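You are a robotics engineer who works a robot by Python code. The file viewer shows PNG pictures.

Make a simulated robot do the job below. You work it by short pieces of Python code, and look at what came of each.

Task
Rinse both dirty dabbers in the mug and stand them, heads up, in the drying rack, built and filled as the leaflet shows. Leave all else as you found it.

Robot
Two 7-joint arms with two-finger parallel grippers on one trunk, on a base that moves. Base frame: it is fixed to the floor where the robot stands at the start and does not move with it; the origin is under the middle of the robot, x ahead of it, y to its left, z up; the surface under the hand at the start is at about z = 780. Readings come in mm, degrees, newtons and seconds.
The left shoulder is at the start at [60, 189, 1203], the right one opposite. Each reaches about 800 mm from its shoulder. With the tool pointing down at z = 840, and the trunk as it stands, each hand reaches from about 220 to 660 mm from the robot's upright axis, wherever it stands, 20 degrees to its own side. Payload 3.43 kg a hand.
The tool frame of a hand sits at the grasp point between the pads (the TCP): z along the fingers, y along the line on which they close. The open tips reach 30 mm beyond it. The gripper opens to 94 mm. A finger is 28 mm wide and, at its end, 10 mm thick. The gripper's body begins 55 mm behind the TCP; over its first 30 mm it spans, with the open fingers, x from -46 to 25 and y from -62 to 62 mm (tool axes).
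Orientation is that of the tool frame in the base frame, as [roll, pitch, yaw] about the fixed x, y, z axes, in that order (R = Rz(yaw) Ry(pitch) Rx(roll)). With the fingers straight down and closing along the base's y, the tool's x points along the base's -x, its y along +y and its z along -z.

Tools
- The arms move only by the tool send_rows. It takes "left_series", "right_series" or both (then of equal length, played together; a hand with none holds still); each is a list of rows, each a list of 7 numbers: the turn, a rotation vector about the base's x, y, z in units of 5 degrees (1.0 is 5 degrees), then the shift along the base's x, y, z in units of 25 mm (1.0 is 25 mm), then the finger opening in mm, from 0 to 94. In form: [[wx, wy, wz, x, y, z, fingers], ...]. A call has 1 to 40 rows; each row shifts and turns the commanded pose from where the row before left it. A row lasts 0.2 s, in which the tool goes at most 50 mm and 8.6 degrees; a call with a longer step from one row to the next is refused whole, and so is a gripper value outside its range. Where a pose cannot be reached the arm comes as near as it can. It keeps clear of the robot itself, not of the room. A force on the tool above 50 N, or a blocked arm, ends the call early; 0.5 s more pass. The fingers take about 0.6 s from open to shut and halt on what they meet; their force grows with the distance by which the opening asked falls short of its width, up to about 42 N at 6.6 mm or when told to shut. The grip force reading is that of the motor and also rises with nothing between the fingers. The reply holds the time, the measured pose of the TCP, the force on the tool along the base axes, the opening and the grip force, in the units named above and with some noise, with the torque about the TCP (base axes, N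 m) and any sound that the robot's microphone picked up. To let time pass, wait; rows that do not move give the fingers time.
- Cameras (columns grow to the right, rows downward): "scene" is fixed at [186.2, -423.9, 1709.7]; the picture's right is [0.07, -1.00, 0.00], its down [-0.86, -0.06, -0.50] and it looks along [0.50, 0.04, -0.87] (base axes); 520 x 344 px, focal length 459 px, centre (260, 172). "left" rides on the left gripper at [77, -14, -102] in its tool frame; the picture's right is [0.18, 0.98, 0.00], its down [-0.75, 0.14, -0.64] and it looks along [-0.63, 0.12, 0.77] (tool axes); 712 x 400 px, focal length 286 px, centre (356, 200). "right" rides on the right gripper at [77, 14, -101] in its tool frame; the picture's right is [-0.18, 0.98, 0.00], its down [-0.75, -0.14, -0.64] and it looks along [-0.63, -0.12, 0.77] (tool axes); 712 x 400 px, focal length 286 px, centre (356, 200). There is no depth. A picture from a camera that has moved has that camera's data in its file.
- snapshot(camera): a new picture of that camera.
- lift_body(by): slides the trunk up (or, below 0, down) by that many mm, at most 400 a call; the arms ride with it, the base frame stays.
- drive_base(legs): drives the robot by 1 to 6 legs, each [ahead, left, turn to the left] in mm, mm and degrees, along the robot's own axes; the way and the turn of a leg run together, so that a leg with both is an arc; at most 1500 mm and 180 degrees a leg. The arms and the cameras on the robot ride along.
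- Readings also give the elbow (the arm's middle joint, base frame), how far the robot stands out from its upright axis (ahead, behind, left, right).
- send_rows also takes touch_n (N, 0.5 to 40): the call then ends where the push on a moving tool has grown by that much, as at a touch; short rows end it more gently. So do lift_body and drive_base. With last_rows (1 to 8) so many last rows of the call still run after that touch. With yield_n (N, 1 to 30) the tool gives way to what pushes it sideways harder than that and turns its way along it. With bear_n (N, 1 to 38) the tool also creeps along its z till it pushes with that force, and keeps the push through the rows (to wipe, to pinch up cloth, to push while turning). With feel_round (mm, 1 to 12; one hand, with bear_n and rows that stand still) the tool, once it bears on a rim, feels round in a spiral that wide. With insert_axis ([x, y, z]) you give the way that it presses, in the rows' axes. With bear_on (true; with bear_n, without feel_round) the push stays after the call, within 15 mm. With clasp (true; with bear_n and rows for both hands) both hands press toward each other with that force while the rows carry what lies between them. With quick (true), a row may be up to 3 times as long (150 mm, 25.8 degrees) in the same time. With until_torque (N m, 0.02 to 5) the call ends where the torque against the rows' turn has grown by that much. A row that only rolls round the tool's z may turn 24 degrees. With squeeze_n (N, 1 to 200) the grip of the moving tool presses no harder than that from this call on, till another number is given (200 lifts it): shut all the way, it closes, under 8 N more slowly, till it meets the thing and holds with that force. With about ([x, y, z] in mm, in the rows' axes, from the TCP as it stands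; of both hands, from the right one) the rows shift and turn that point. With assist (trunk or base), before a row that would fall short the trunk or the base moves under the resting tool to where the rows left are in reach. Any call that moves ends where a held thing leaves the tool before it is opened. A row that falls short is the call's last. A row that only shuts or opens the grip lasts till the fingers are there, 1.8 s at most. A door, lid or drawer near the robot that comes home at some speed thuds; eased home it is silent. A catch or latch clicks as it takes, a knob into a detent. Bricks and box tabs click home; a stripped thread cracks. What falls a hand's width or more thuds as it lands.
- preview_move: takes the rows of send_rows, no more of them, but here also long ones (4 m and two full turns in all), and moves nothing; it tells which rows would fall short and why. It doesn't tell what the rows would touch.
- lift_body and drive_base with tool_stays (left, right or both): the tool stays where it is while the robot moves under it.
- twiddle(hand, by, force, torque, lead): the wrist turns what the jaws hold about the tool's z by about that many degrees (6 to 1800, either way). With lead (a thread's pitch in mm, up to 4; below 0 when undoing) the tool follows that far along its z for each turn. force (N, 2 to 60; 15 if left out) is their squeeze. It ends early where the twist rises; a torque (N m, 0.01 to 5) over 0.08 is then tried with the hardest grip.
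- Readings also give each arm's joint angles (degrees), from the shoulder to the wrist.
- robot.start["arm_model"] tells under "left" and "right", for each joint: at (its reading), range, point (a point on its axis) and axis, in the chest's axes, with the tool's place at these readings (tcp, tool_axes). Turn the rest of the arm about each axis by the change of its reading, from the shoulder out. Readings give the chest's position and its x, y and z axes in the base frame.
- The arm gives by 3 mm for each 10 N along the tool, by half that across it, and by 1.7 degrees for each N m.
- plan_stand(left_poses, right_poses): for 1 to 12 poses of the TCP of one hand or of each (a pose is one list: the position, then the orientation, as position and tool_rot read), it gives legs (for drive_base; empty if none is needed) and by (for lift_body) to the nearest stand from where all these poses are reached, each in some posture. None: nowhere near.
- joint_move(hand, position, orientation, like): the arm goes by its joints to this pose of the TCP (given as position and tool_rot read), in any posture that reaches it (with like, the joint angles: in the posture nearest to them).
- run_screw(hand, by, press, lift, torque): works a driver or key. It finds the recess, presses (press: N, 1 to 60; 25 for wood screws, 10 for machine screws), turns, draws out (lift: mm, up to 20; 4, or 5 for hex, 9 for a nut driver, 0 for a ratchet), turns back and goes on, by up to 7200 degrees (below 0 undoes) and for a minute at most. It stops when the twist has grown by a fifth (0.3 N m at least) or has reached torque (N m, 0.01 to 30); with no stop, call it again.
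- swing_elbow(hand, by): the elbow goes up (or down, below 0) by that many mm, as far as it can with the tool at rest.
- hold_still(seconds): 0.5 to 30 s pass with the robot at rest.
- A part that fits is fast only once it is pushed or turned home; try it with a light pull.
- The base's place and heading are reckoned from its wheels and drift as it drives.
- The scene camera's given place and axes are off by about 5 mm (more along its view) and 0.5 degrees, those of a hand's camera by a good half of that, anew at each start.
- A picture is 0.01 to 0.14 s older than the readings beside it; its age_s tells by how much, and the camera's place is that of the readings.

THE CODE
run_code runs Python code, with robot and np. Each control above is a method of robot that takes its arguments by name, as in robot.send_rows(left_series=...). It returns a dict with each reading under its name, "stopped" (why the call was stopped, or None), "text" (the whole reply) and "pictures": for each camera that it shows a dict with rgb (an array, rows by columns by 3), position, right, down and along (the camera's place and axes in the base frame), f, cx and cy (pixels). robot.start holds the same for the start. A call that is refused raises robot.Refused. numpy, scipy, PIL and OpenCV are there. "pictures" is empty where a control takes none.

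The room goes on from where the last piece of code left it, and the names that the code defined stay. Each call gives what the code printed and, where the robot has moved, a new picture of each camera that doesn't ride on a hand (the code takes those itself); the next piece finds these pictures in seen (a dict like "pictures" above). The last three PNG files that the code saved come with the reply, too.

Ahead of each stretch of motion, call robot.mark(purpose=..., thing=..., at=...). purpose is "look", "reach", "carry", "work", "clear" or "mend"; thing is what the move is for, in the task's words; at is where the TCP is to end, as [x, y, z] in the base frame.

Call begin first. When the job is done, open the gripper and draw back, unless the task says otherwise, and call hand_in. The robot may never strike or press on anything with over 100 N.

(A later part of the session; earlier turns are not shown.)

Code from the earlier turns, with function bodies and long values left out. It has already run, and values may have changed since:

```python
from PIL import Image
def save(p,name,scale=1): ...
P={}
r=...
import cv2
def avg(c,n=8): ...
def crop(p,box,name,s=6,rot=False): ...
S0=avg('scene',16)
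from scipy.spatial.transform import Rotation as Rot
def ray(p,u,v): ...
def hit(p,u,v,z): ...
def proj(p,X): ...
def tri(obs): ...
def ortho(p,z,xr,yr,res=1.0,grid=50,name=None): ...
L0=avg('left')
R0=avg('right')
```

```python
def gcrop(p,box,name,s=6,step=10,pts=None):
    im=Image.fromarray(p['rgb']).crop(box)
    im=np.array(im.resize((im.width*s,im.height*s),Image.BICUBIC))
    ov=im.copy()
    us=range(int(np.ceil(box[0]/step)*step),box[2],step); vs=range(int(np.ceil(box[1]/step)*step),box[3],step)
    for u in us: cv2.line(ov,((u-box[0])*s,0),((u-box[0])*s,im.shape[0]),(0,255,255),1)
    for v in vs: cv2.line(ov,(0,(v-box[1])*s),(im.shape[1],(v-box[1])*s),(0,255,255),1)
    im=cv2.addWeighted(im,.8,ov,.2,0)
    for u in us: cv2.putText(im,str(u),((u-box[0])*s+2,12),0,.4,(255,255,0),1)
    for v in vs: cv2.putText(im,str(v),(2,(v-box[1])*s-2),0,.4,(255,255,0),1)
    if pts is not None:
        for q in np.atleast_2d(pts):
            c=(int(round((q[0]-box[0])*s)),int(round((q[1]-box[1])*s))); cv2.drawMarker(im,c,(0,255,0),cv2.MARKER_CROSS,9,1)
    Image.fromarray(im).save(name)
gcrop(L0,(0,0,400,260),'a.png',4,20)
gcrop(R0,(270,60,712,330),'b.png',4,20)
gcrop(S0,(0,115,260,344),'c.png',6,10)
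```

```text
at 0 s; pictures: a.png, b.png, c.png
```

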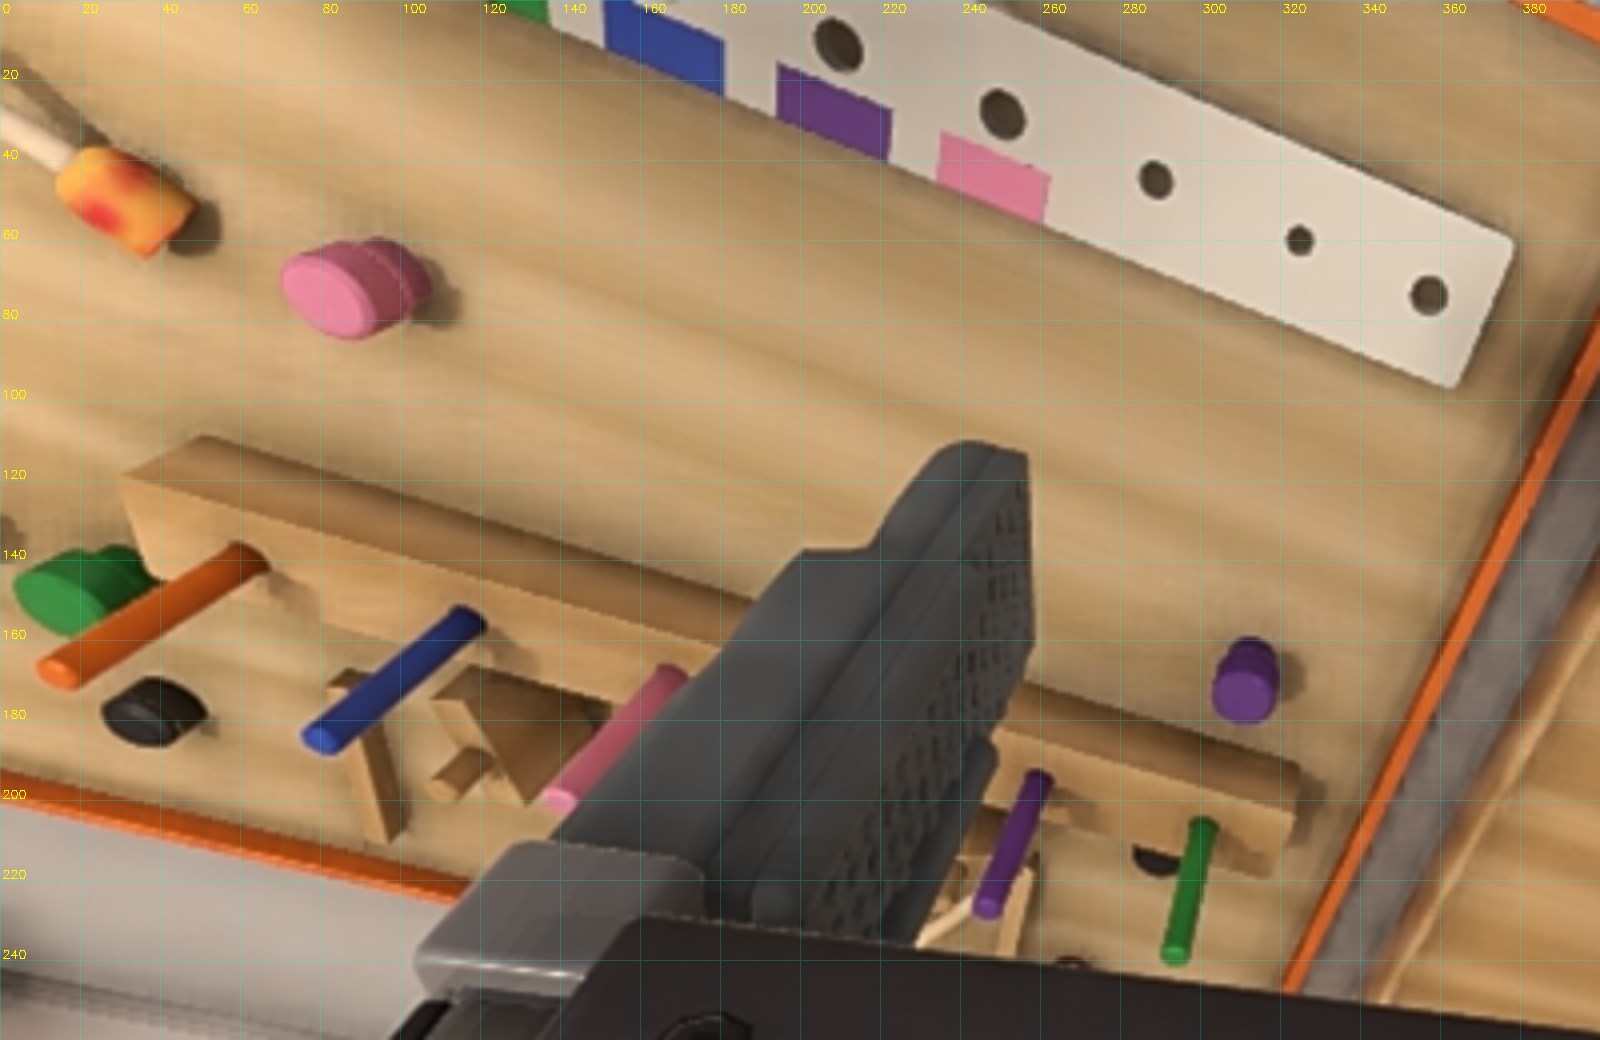

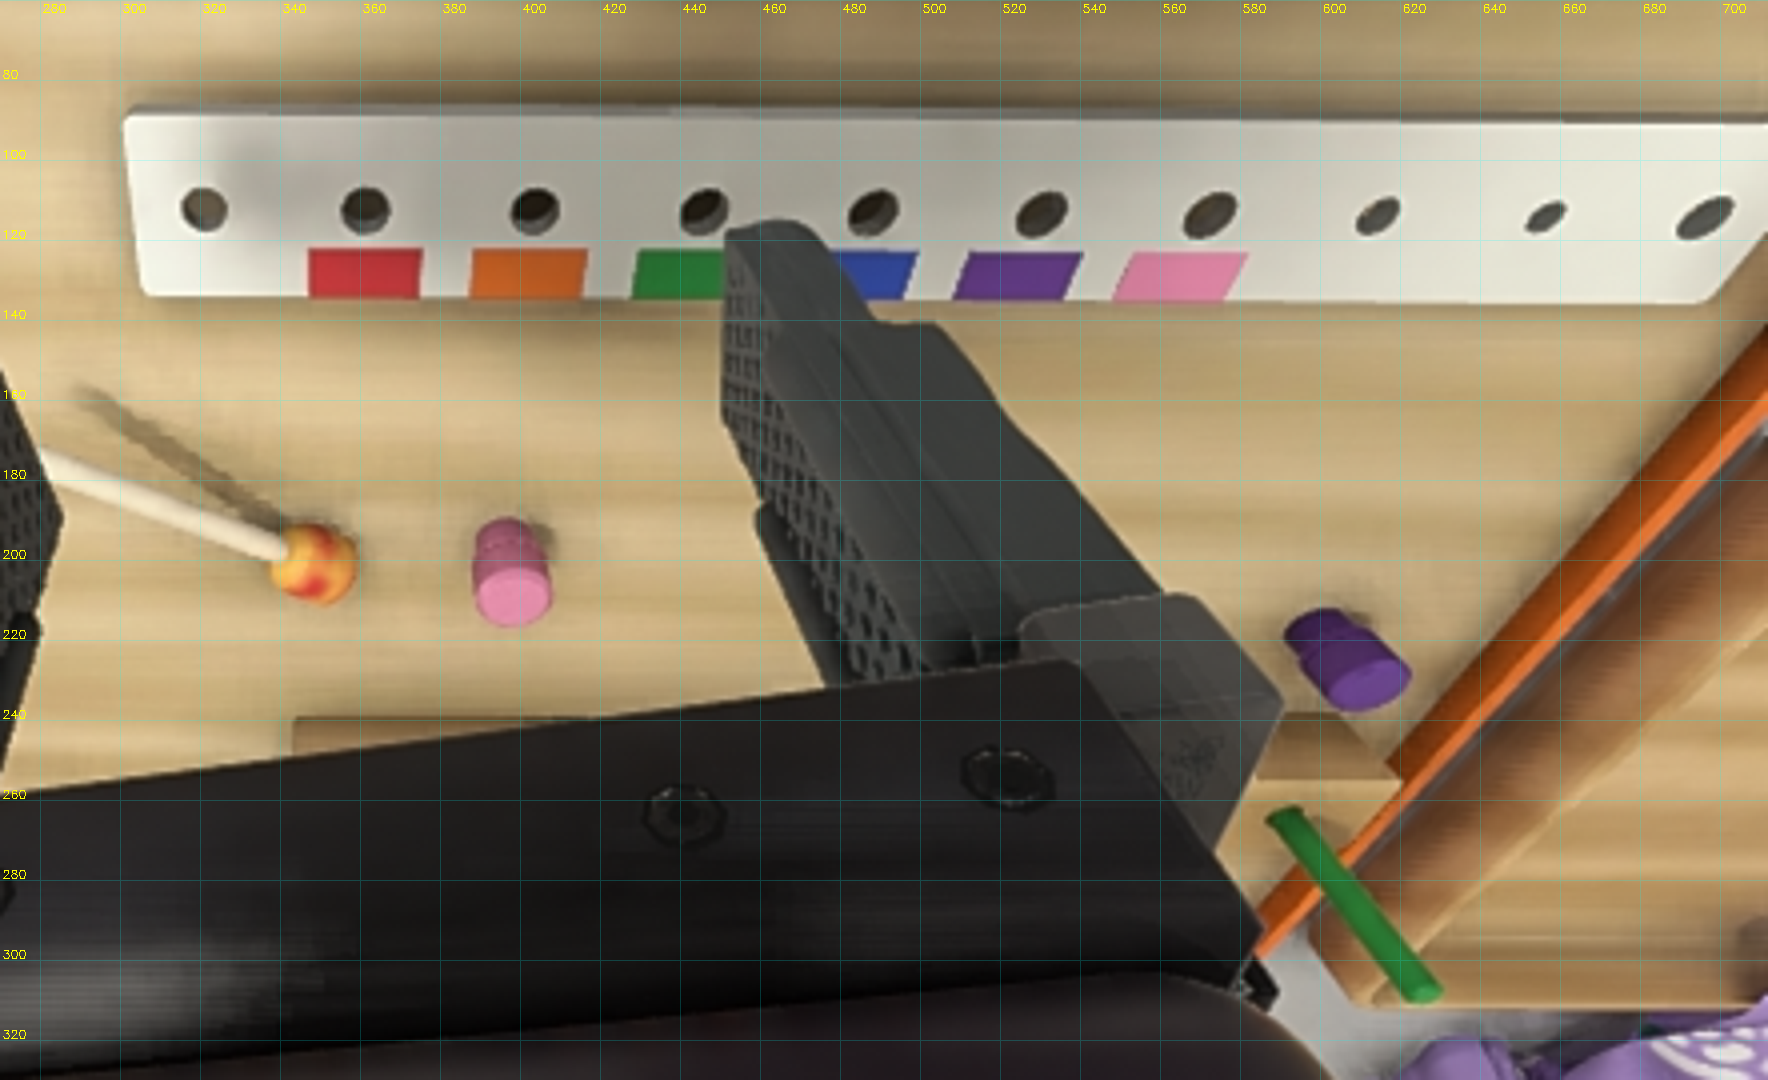

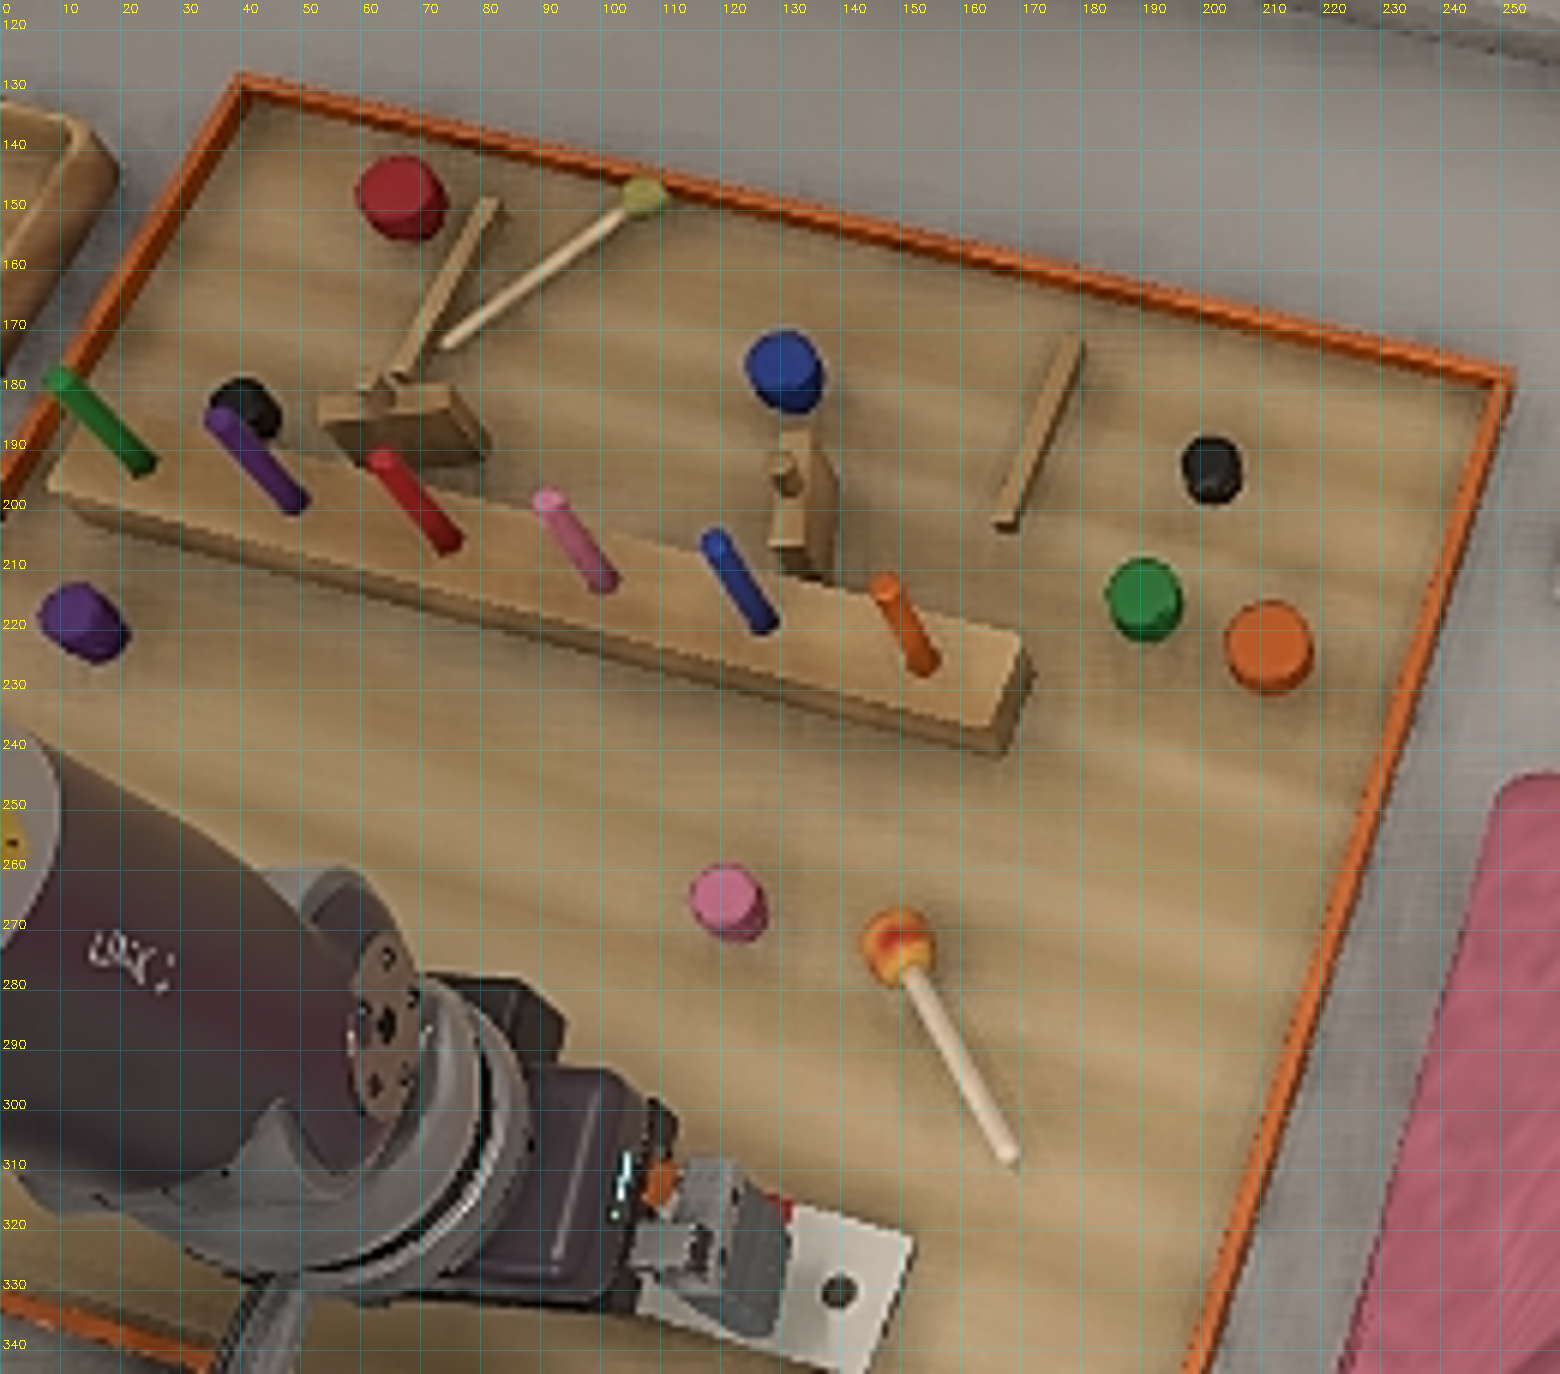

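```python
np.set_printoptions(suppress=True,precision=1,linewidth=160)
def T(n,*obs):
    X,e=tri(obs); print(n,X,e); return X
T('hole10',(L0,357.2,73.7),(R0,696.2,114.4))
T('hole9',(L0,325,60),(R0,656.5,114.2))
T('hole8',(L0,289,44.8),(R0,614.4,114))
T('hole7',(L0,250.6,28.5),(R0,572.5,113.6))
T('hole6',(L0,209.7,11.2),(R0,530.4,113.4))
T('hole1',(S0,139.8,330.5),(R0,321,112.3))
T('pinktop',(S0,120.6,264.6),(R0,398.3,209),(L0,81.5,74))
T('purptop',(S0,12,217.5),(R0,612,231),(L0,311,174.5))
T('greenstick top',(S0,9.6,178.2),(R0,626,308),(L0,293.8,239))
T('greenstick bot',(S0,24,192.5),(R0,590.7,264),(L0,300.7,206))
T('orange top',(S0,147.5,212.7),(L0,14.5,168.3))
T('orange bot',(S0,154,225.5),(L0,62,139.5))
T('blue top',(S0,118.8,205.2),(L0,80.5,185))
T('pink top',(S0,91.3,198.3),(L0,140.3,199.7))
T('purple top',(S0,36.5,184.7),(L0,247,227))
T('dab head',(S0,149.7,273),(L0,31,50),(R0,348.5,201))
T('holder corner bottom',(S0,166.8,240.8),(L0,51,108.6),(R0,343.3,239.3))
T('holder corner top',(S0,164.7,236.2),(L0,30,119))
T('knob top',(S0,201.7,192.5),(L0,33.5,180.5))
T('green head top',(S0,190.3,214),(L0,15,151))
T('post peg top',(S0,130.3,192.2),(L0,110.5,197))
T('rail near',(S0,167.5,202),(L0,85,171))
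T('rail far',(S0,179,171.7),(L0,95,209.5))
```

```text
hole10 [403.2 156.1 796.9] [array([-0.1,  0.1]), array([ 0.1, -0.1])]
hole9 [395.7 119.  797.7] [array([-0.1,  0.2]), array([ 0.2, -0.3])]
hole8 [387.9  80.1 798.3] [array([-0.1,  0.3]), array([ 0.2, -0.4])]
hole7 [380.   41.4 799.1] [array([-0.1,  0.4]), array([ 0.2, -0.4])]
hole6 [372.2   2.9 799.9] [array([-0.1,  0.5]), array([ 0.2, -0.5])]
hole1 [ 340.3 -184.3  799.5] [array([0.6, 1.9]), array([2.3, 3.3])]
pinktop [ 455.  -126.9  819.5] [array([0.7, 4. ]), array([0.7, 3.4]), array([3.5, 4.8])]
purptop [542.  122.9 814.8] [array([2.6, 3.9]), array([1.3, 3.5]), array([3.2, 3.6])]
greenstick top [600.6 115.2 881.5] [array([3.3, 4.1]), array([0.7, 4.3]), array([4.6, 3.7])]
greenstick bot [599.4 113.9 818.7] [array([2.8, 4.1]), array([0.6, 3.2]), array([3.4, 3.9])]
orange top [ 542.1 -179.   887.9] [array([0.7, 3.6]), array([2.5, 6.8])]
orange bot [ 541.9 -178.9  825.5] [array([0.5, 3.4]), array([1.9, 5.9])]
blue top [ 553.3 -120.1  888.5] [array([0.9, 3.8]), array([2.3, 7. ])]
pink top [564.4 -62.6 888.1] [array([1.2, 3.9]), array([2.1, 6.9])]
purple top [587.3  54.7 887.8] [array([1.9, 3.7]), array([2.1, 6.4])]
dab head [ 446.6 -182.5  803.2] [array([-0. ,  4.2]), array([4.4, 5.7]), array([-0.4,  3.1])]
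holder corner bottom [ 520.6 -204.1  792.1] [array([0.8, 4.4]), array([3.8, 5.2]), array([0.2, 2.6])]
holder corner top [ 520.7 -204.5  824.1] [array([0.3, 3.3]), array([2.1, 6.1])]
knob top [ 633.1 -265.1  809.1] [array([0.8, 3.5]), array([1.9, 5.4])]
green head top [ 574.8 -249.5  820.8] [array([0.6, 3.6]), array([2.2, 6.1])]
post peg top [ 599.5 -125.3  855.3] [array([1.1, 3.8]), array([1.9, 6.2])]
rail near [ 607.2 -192.6  803.3] [array([0.8, 3.6]), array([1.8, 5.6])]
rail far [ 684.  -206.6  803.8] [array([1.1, 3.7]), array([1.7, 5.4])]
at 0 s; pictures: none, as the robot has not moved
```

```python
from scipy.spatial.transform import Slerp
RD=np.diag([-1.,1,-1])
def Rt(yaw=0,tilt=0,side=0):
    return Rot.from_euler('z',yaw,degrees=True).as_matrix()@Rot.from_euler('y',-tilt,degrees=True).as_matrix()@Rot.from_euler('x',side,degrees=True).as_matrix()@RD
def eul(R): return Rot.from_matrix(R).as_euler('xyz',degrees=True)
def rd():
    return robot.preview_move(right_series=[[0,0,0,0,0,0,50]])
try:
    r=rd(); print(r.keys()); print(r['text'])
except Exception as e: print(e)
r=robot.snapshot(camera='scene'); print(r.keys())
LAST=robot.start
def pose(h,r=None):
    r=r or LAST
    return np.array(r[h+'_position'],float),Rot.from_euler('xyz',r[h+'_tool_rot'],degrees=True).as_matrix()
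print(pose('right'))
print(robot.plan_stand(right_poses=[[665,-110,815,180,0,180]]))
print(robot.plan_stand(left_poses=[[735,60,815,180,0,180]]))
```

```text
dict_keys(['stopped', 'text', 'every row is in reach', 'pictures'])
every row is in reach
dict_keys(['stopped', 'text', 'taken', 'pictures'])
(array([ 316.3, -151. ,  950.2]), array([[-1., -0., -0.],
       [ 0.,  1., -0.],
       [ 0., -0., -1.]]))
{'stopped': None, 'text': 'legs: [[150.0, 150.0, 0.0]]\nby: -100.0', 'legs': [[150.0, 150.0, 0.0]], 'by': -100.0, 'pictures': {}}
{'stopped': None, 'text': 'legs: [[75.0, 0.0, 0.0], [0.0, 0.0, -60.0]]\nby: -100.0', 'legs': [[75.0, 0.0, 0.0], [0.0, 0.0, -60.0]], 'by': -100.0, 'pictures': {}}
at 0 s; pictures: scene
```

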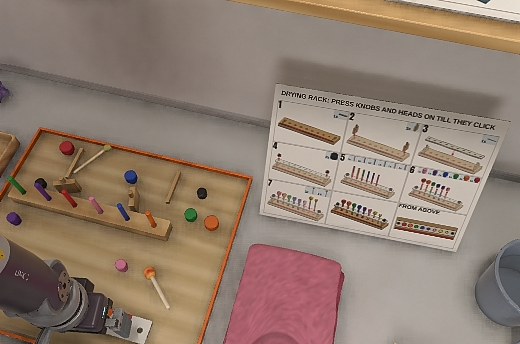

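```python
WID={'left':94.,'right':94.}
def upd(r):
    global LAST
    if 'left_position' in r: LAST=r
    return r
def show(r,h):
    print('t',r.get('time_s'),'stop:',r['stopped'],'| pos',r[h+'_position'],'rot',r[h+'_tool_rot'],'F',r[h+'_wrist_force'],'T',r[h+'_ft_torque'],'w',r[h+'_width'],'g',r[h+'_gripper_force'],'J',r[h+'_joint angles'])
    ks=[k for k in r if k not in robot.start and k!='pictures']
    for k in ks: print('   ',k,':',r[k])
def plan(h,wps,v=42.,wv=7.8,blend=35.,acc=14.,start=None,w0=None,vend=None):
    """wps: list of (pos,R or None,width or None). returns rows. v mm/row"""
    p0,R0_=start or pose(h); w0=WID[h] if w0 is None else w0
    Ps=[p0];Rs=[R0_];Ws=[w0]
    for w in wps:
        Ps.append(np.array(w[0],float)); Rs.append(w[1] if len(w)>1 and w[1] is not None else Rs[-1]); Ws.append(w[2] if len(w)>2 and w[2] is not None else Ws[-1])
    k=v/wv
    L=[max(np.linalg.norm(Ps[i+1]-Ps[i]),k*np.degrees(Rot.from_matrix(Rs[i+1]@Rs[i].T).magnitude()),0.01) for i in range(len(Ps)-1)]
    s=np.r_[0,np.cumsum(L)]
    sl=Slerp(s,Rot.from_matrix(np.array(Rs))); Ps=np.array(Ps)
    lin=lambda t: np.array([np.interp(t,s,Ps[:,j]) for j in range(3)])
    def pos(t):
        for i in range(1,len(s)-1):
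            b=min(blend,L[i-1]*.5,L[i]*.5)
            if b>0 and abs(t-s[i])<b:
                u=(t-s[i]+b)/(2*b); return (1-u)**2*lin(s[i]-b)+2*u*(1-u)*Ps[i]+u*u*lin(s[i]+b)
        return lin(t)
    n=1
    while True:
        st=np.array([min(v,acc*(i+1),(vend or acc)*(n-i)) for i in range(n)])
        if st.sum()>=s[-1]: break
        n+=1
    ts=np.minimum(np.cumsum(st*s[-1]/st.sum()),s[-1])
    rows=[];pp=p0;pR=R0_
    for t in ts:
        p=pos(t);R=sl(t).as_matrix()
        rows.append([*(np.degrees(Rot.from_matrix(R@pR.T).as_rotvec())/5),*((p-pp)/25),float(np.clip(np.interp(t,s,Ws),0,94))])
        pp=p;pR=R
    return [[float(x) for x in r] for r in rows]
def send(h,rows,quiet=False,**kw):
    r=upd(robot.send_rows(**{h+'_series':rows},**kw)); WID[h]=rows[-1][6]
    if not quiet: show(r,h)
    return r
def prev(h,rows):
    t=robot.preview_move(**{h+'_series':rows})['text']; return t
def go(h,wps,hold=0,check=True,pk={},**kw):
    rows=plan(h,wps,**pk); rows+= [[0,0,0,0,0,0,rows[-1][6]]]*hold
    if check:
        t=prev(h,rows)
        if 'every row is in reach' not in t: raise RuntimeError(t)
    return send(h,rows,**kw)
PICS={}
def look(h,name,n=4,s=2,out=None):
    p=avg(h,n)
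    if h!='scene': p['tcp'],p['R']=pose(h); p['hand']=h; p['w']=LAST[h+'_width']
    PICS[name]=p
    im=Image.fromarray(p['rgb']); im=im.resize((im.width*s,im.height*s),Image.BICUBIC)
    im.save(out or (name+'.png'))
    return p
for n,p,h in [('L0',L0,'left'),('R0',R0,'right')]:
    p['tcp'],p['R']=pose(h);p['hand']=h;p['w']=94;PICS[n]=p
PICS['S0']=S0
robot.mark(purpose='look',thing='rack base and mug',at=[310,-540,1120])
r=go('right',[([320,-300,1080],Rt(-25)),([310,-540,1120],Rt(-60))])
print(r['text'])
R1=look('right','R1'); S1=look('scene','S1',8,3)
```

```text
t 4.0 stop: None | pos [309.3, -539.4, 1122.1] rot [179.9, 0.1, 120.0] F [0.7, -1.0, -0.4] T [0.01, 0.01, 0.04] w 94.0 g 0.0 J [54.7, 26.2, 7.9, 91.6, 0.2, 54.1, 5.2]
    right joints allow a turn about the tool's z of : [160.0, -170.0]
time_s: 4.0
left_position: [385.9, 149.8, 1033.4]
left_tool_rot: [-179.9, -0.1, -179.9]
left_wrist_force: [0.4, -0.5, 0.0]
left_ft_torque: [0.01, -0.01, 0.0]
left_width: 93.8
left_gripper_force: 0.0
left_joint angles: [-6.6, 16.4, 20.9, 114.7, 0.1, 28.1, 6.5]
left_elbow: [225.4, 168.6, 1460.1]
right_position: [309.3, -539.4, 1122.1]
right_tool_rot: [179.9, 0.1, 120.0]
right_wrist_force: [0.7, -1.0, -0.4]
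right_ft_torque: [0.01, 0.01, 0.04]
right_width: 94.0
right_gripper_force: 0.0
right_joint angles: [54.7, 26.2, 7.9, 91.6, 0.2, 54.1, 5.2]
right_elbow: [170.5, -342.4, 1454.1]
right joints allow a turn about the tool's z of: [160.0, -170.0]
trunk travel left (down, up): [-775.0, 215.0]
robot x, y, heading: [2.2, -0.6, -0.2]
stands out: [432.0, 230.0, 260.0, 592.0]
chest position: [1.3, -0.9, 1203.0]
chest axes: [[1.0, 0.0, -0.0011], [0.0, 1.0, 0.001], [0.0011, -0.001, 1.0]]
at 4 s; pictures: scene, R1.png, S1.png
```

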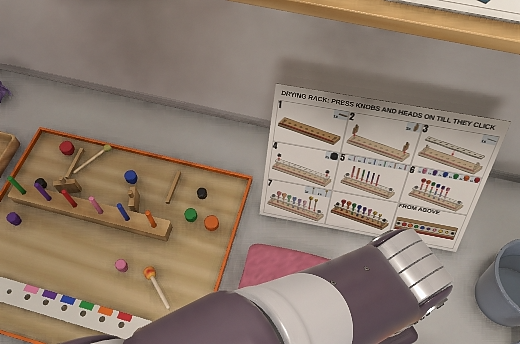

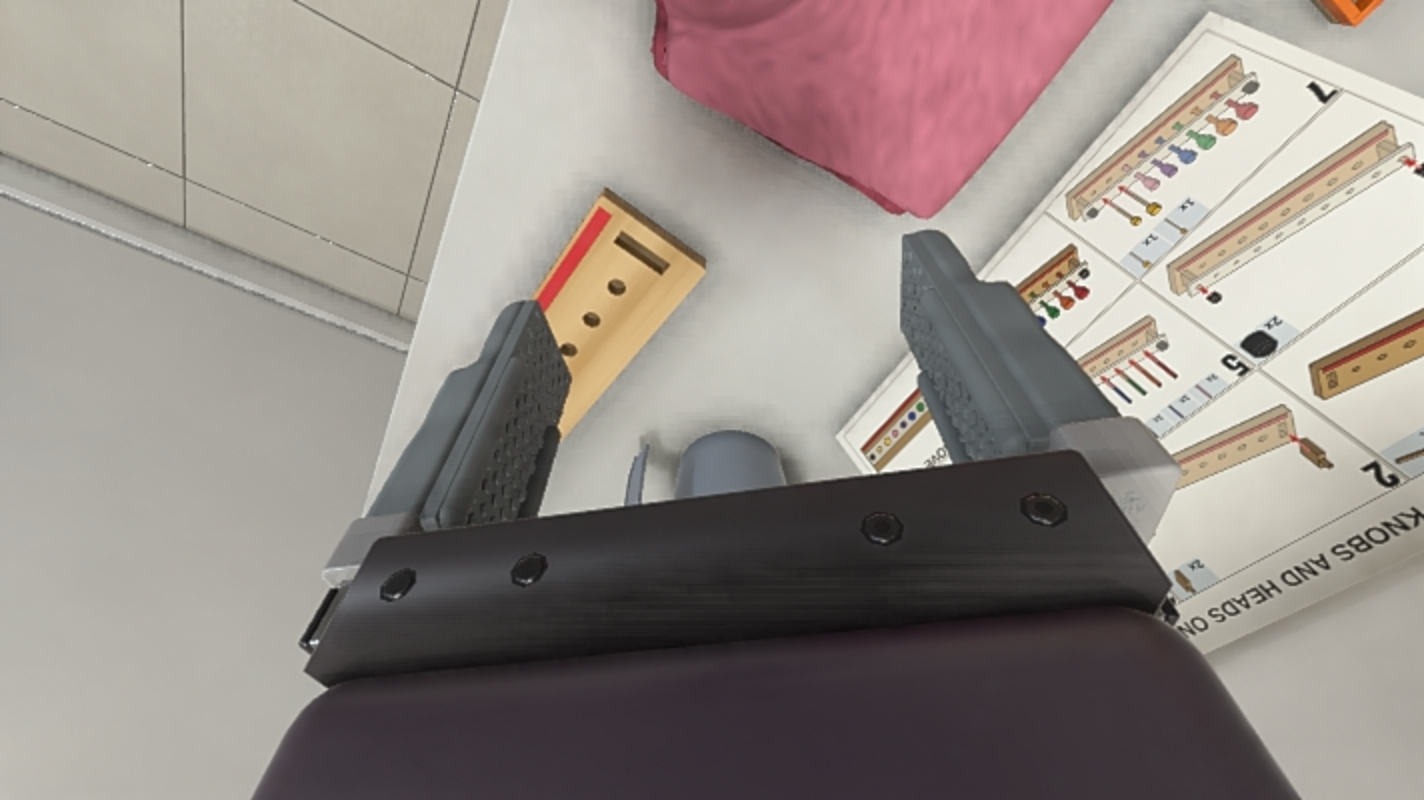

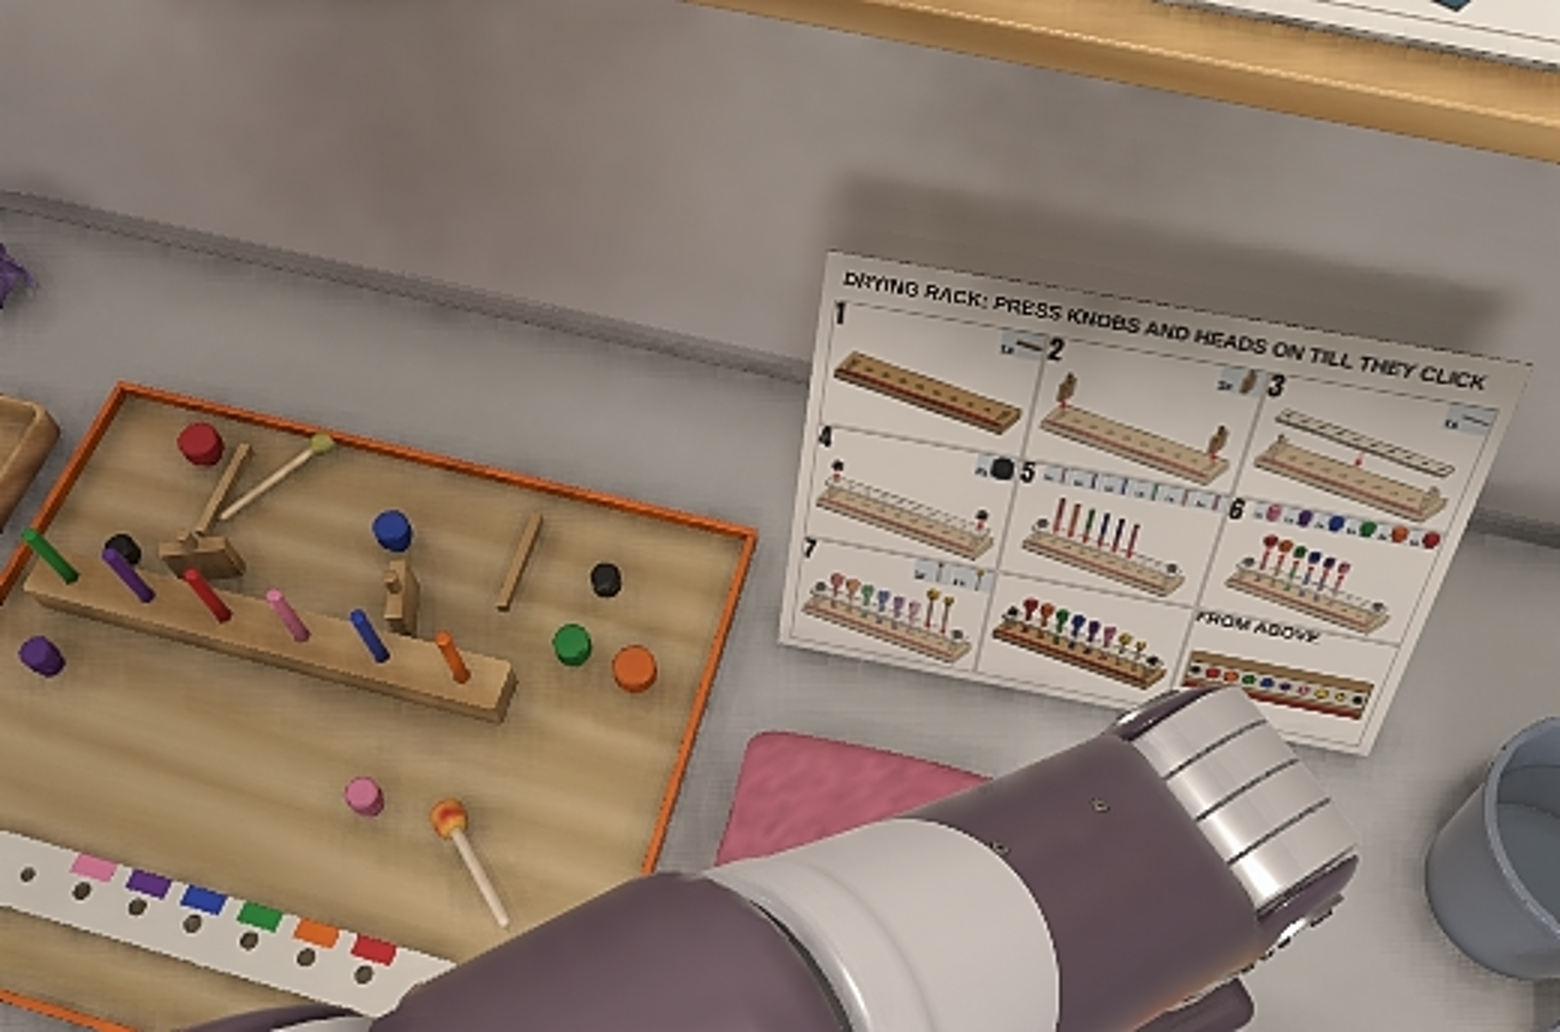

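```python
ortho(R1,780,(0,800),(-1400,-300),0.8,name='a.png')
crop(R1,(410,0,712,330),'b.png',5,rot=True)
gcrop(R1,(240,80,420,280),'c.png',7,10)
```

```text
at 4 s; pictures: a.png, b.png, c.png
```

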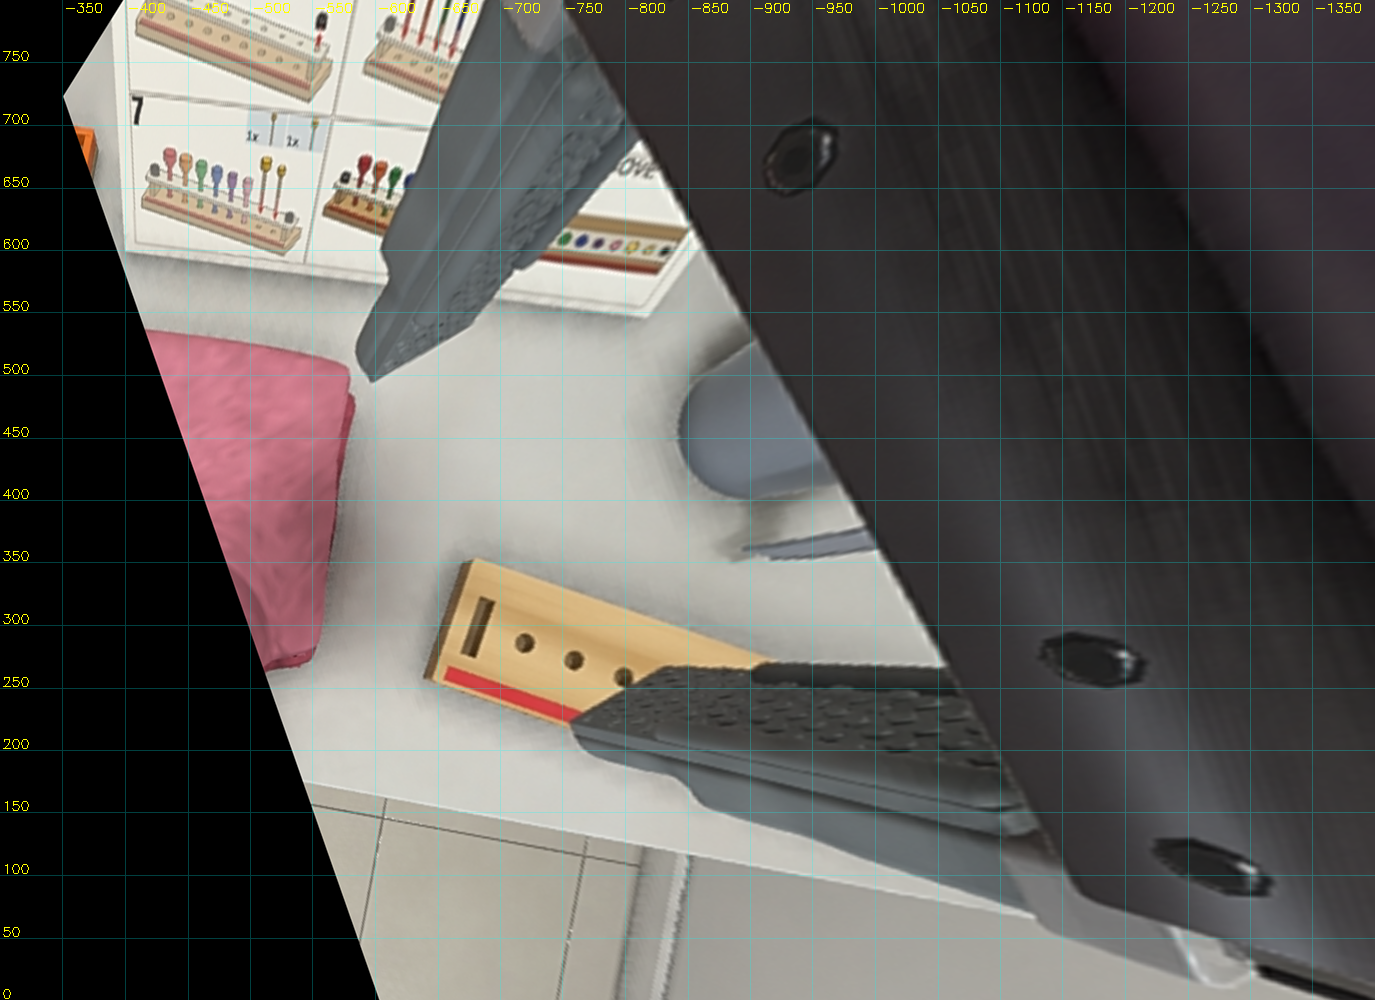

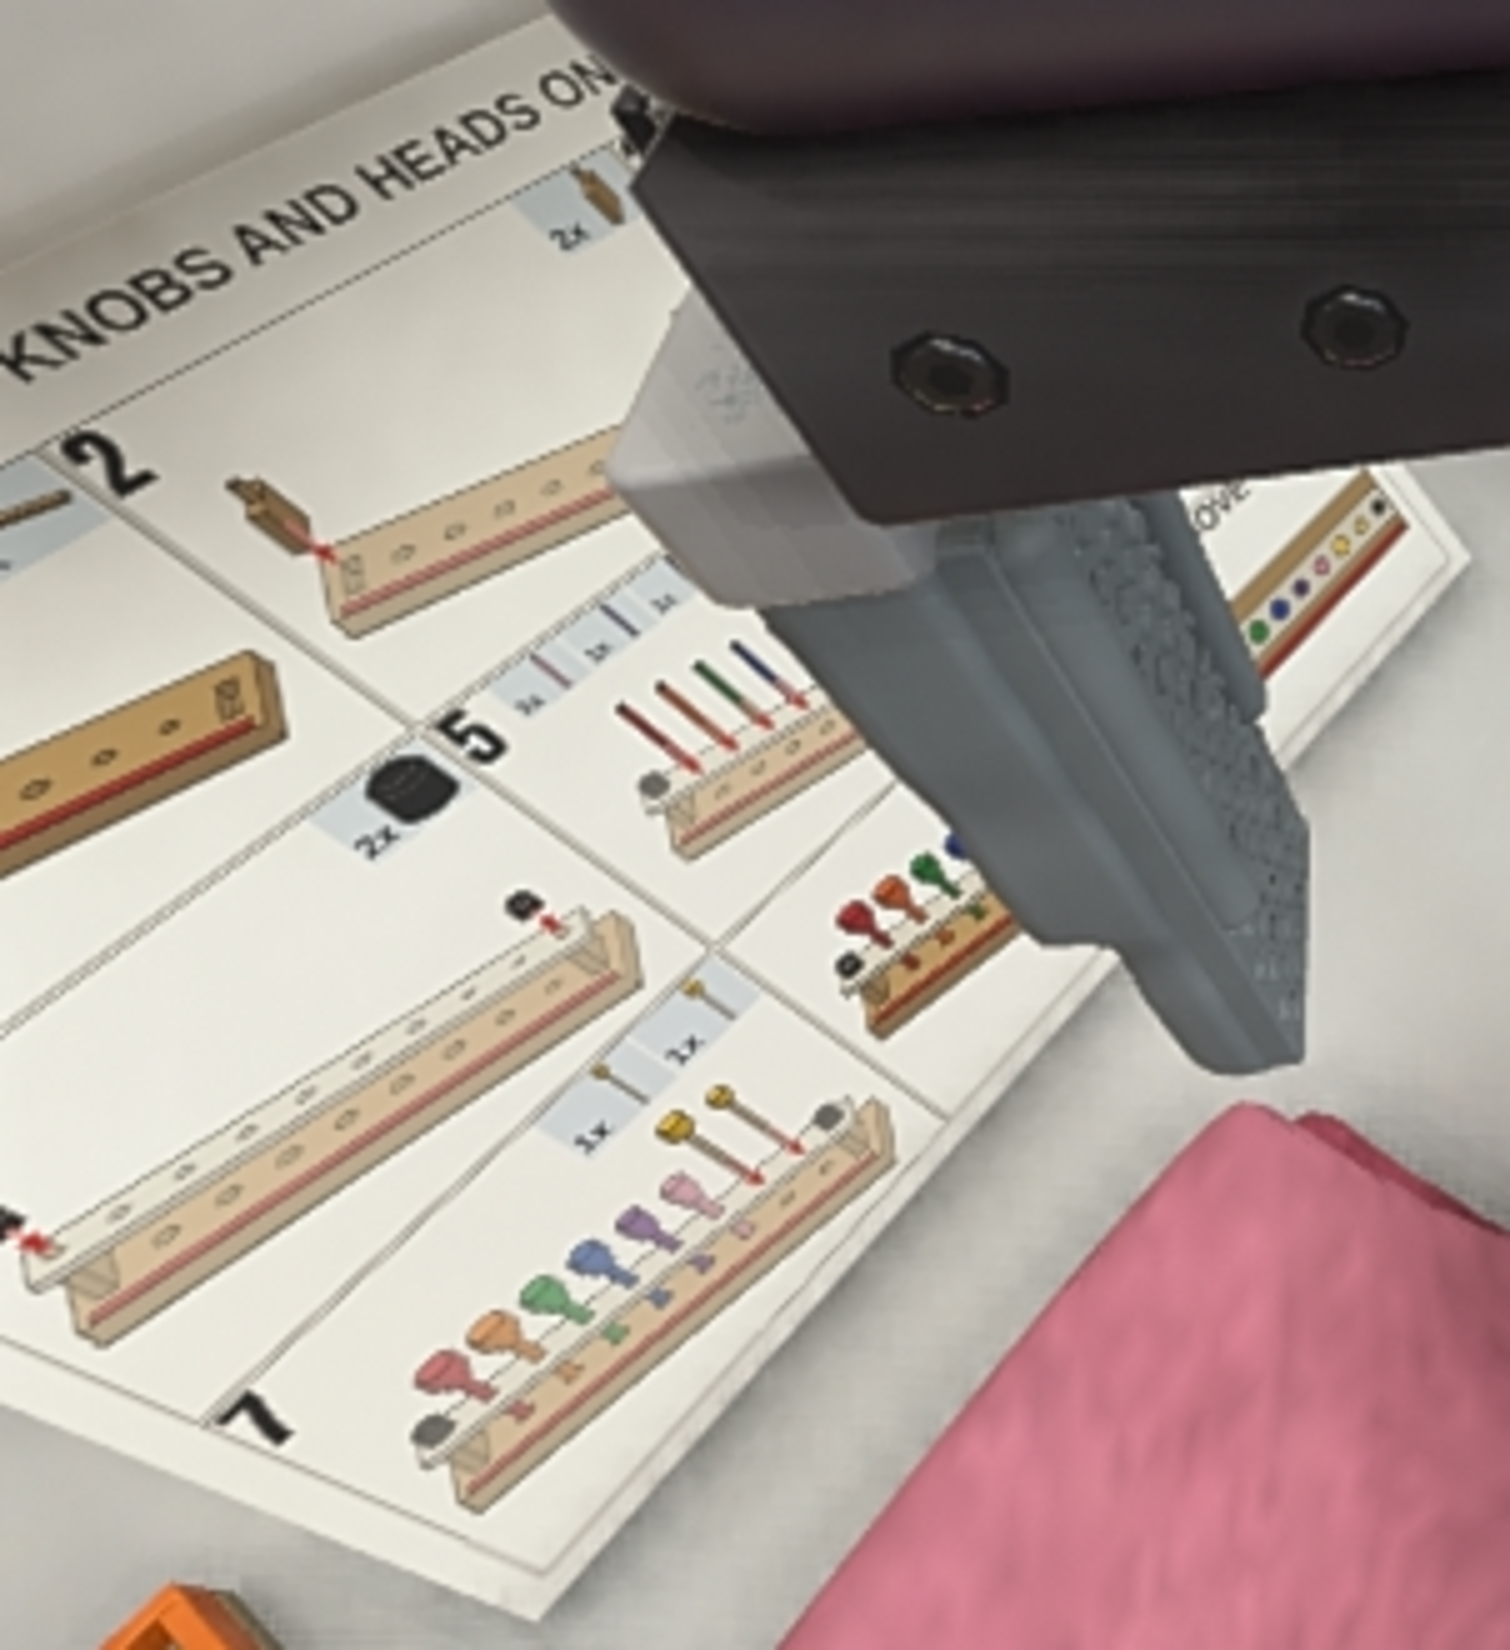

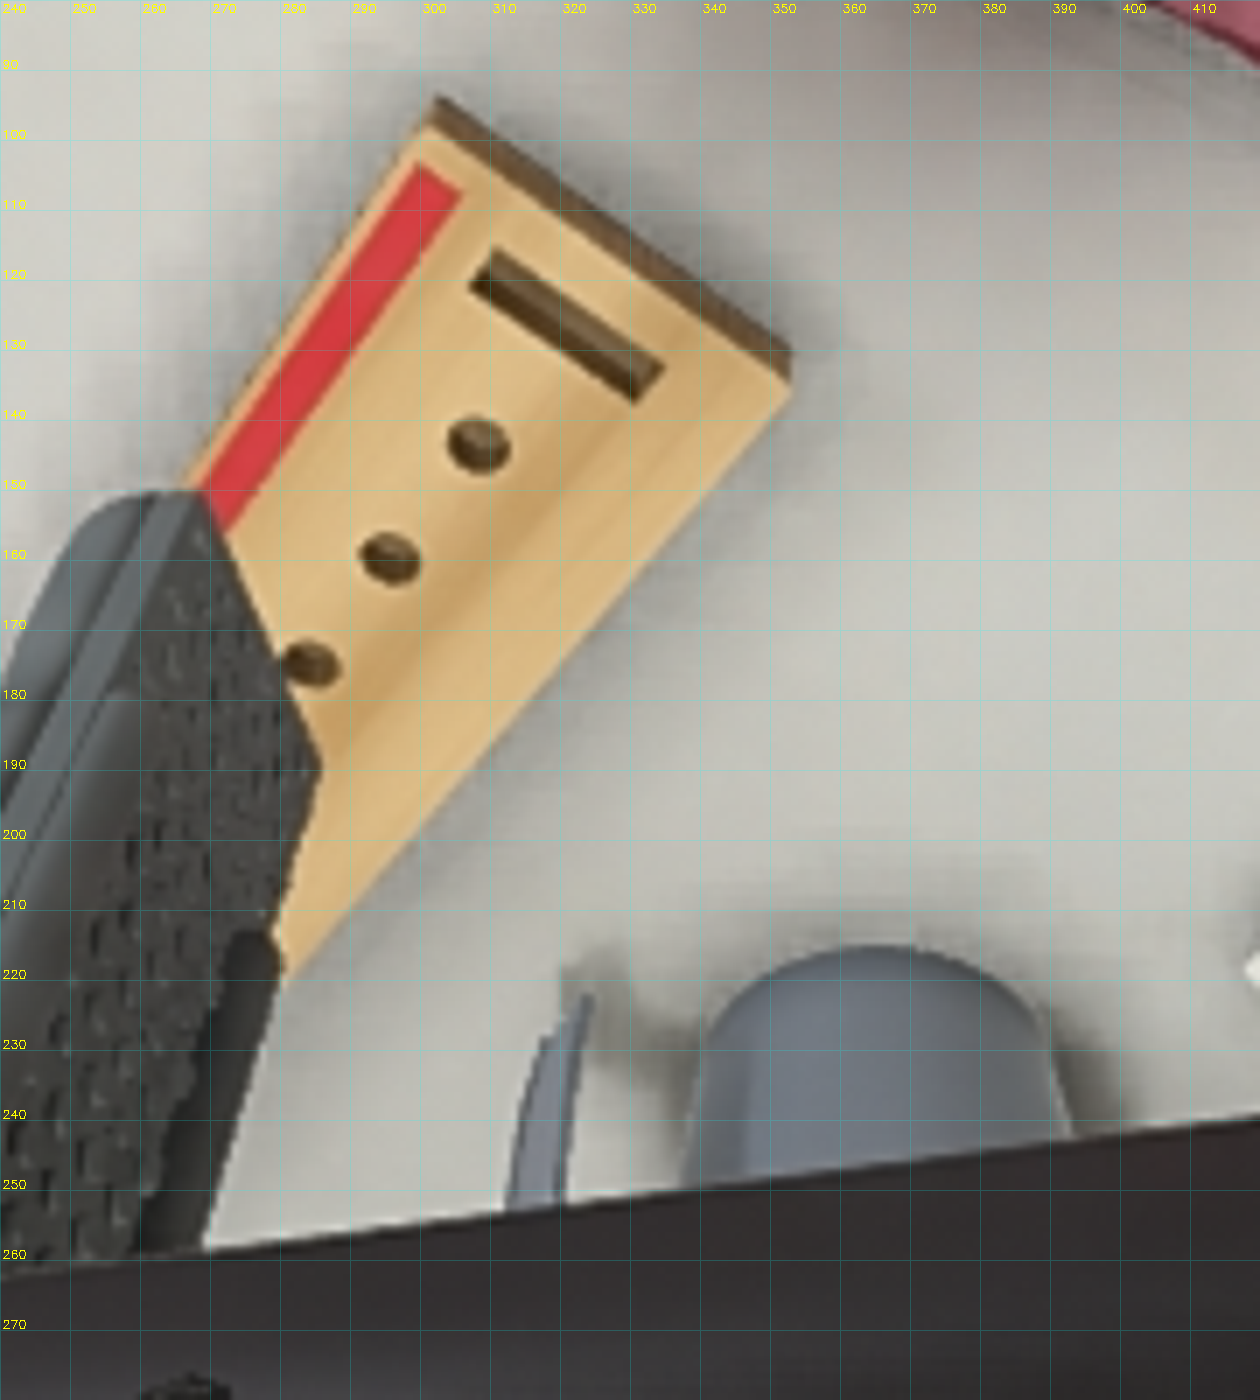

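```python
robot.mark(purpose='look',thing='room under the table for the base',at=[140,-520,1080])
r=go('right',[([140,-520,1080],Rt(35))])
R2=look('right','R2')
ortho(R2,0,(-500,1200),(-1500,1200),2,100,name='a.png')
```

```text
t 7.3 stop: None | pos [140.0, -520.2, 1079.1] rot [-179.9, 0.2, -145.0] F [-1.1, -0.7, 0.3] T [0.0, 0.07, -0.02] w 94.0 g 0.0 J [76.7, 13.0, 17.3, 111.9, 0.5, 38.0, -112.1]
    right joints allow a turn about the tool's z of : [280.0, -60.0]
at 7 s; pictures: scene, R2.png, a.png
```

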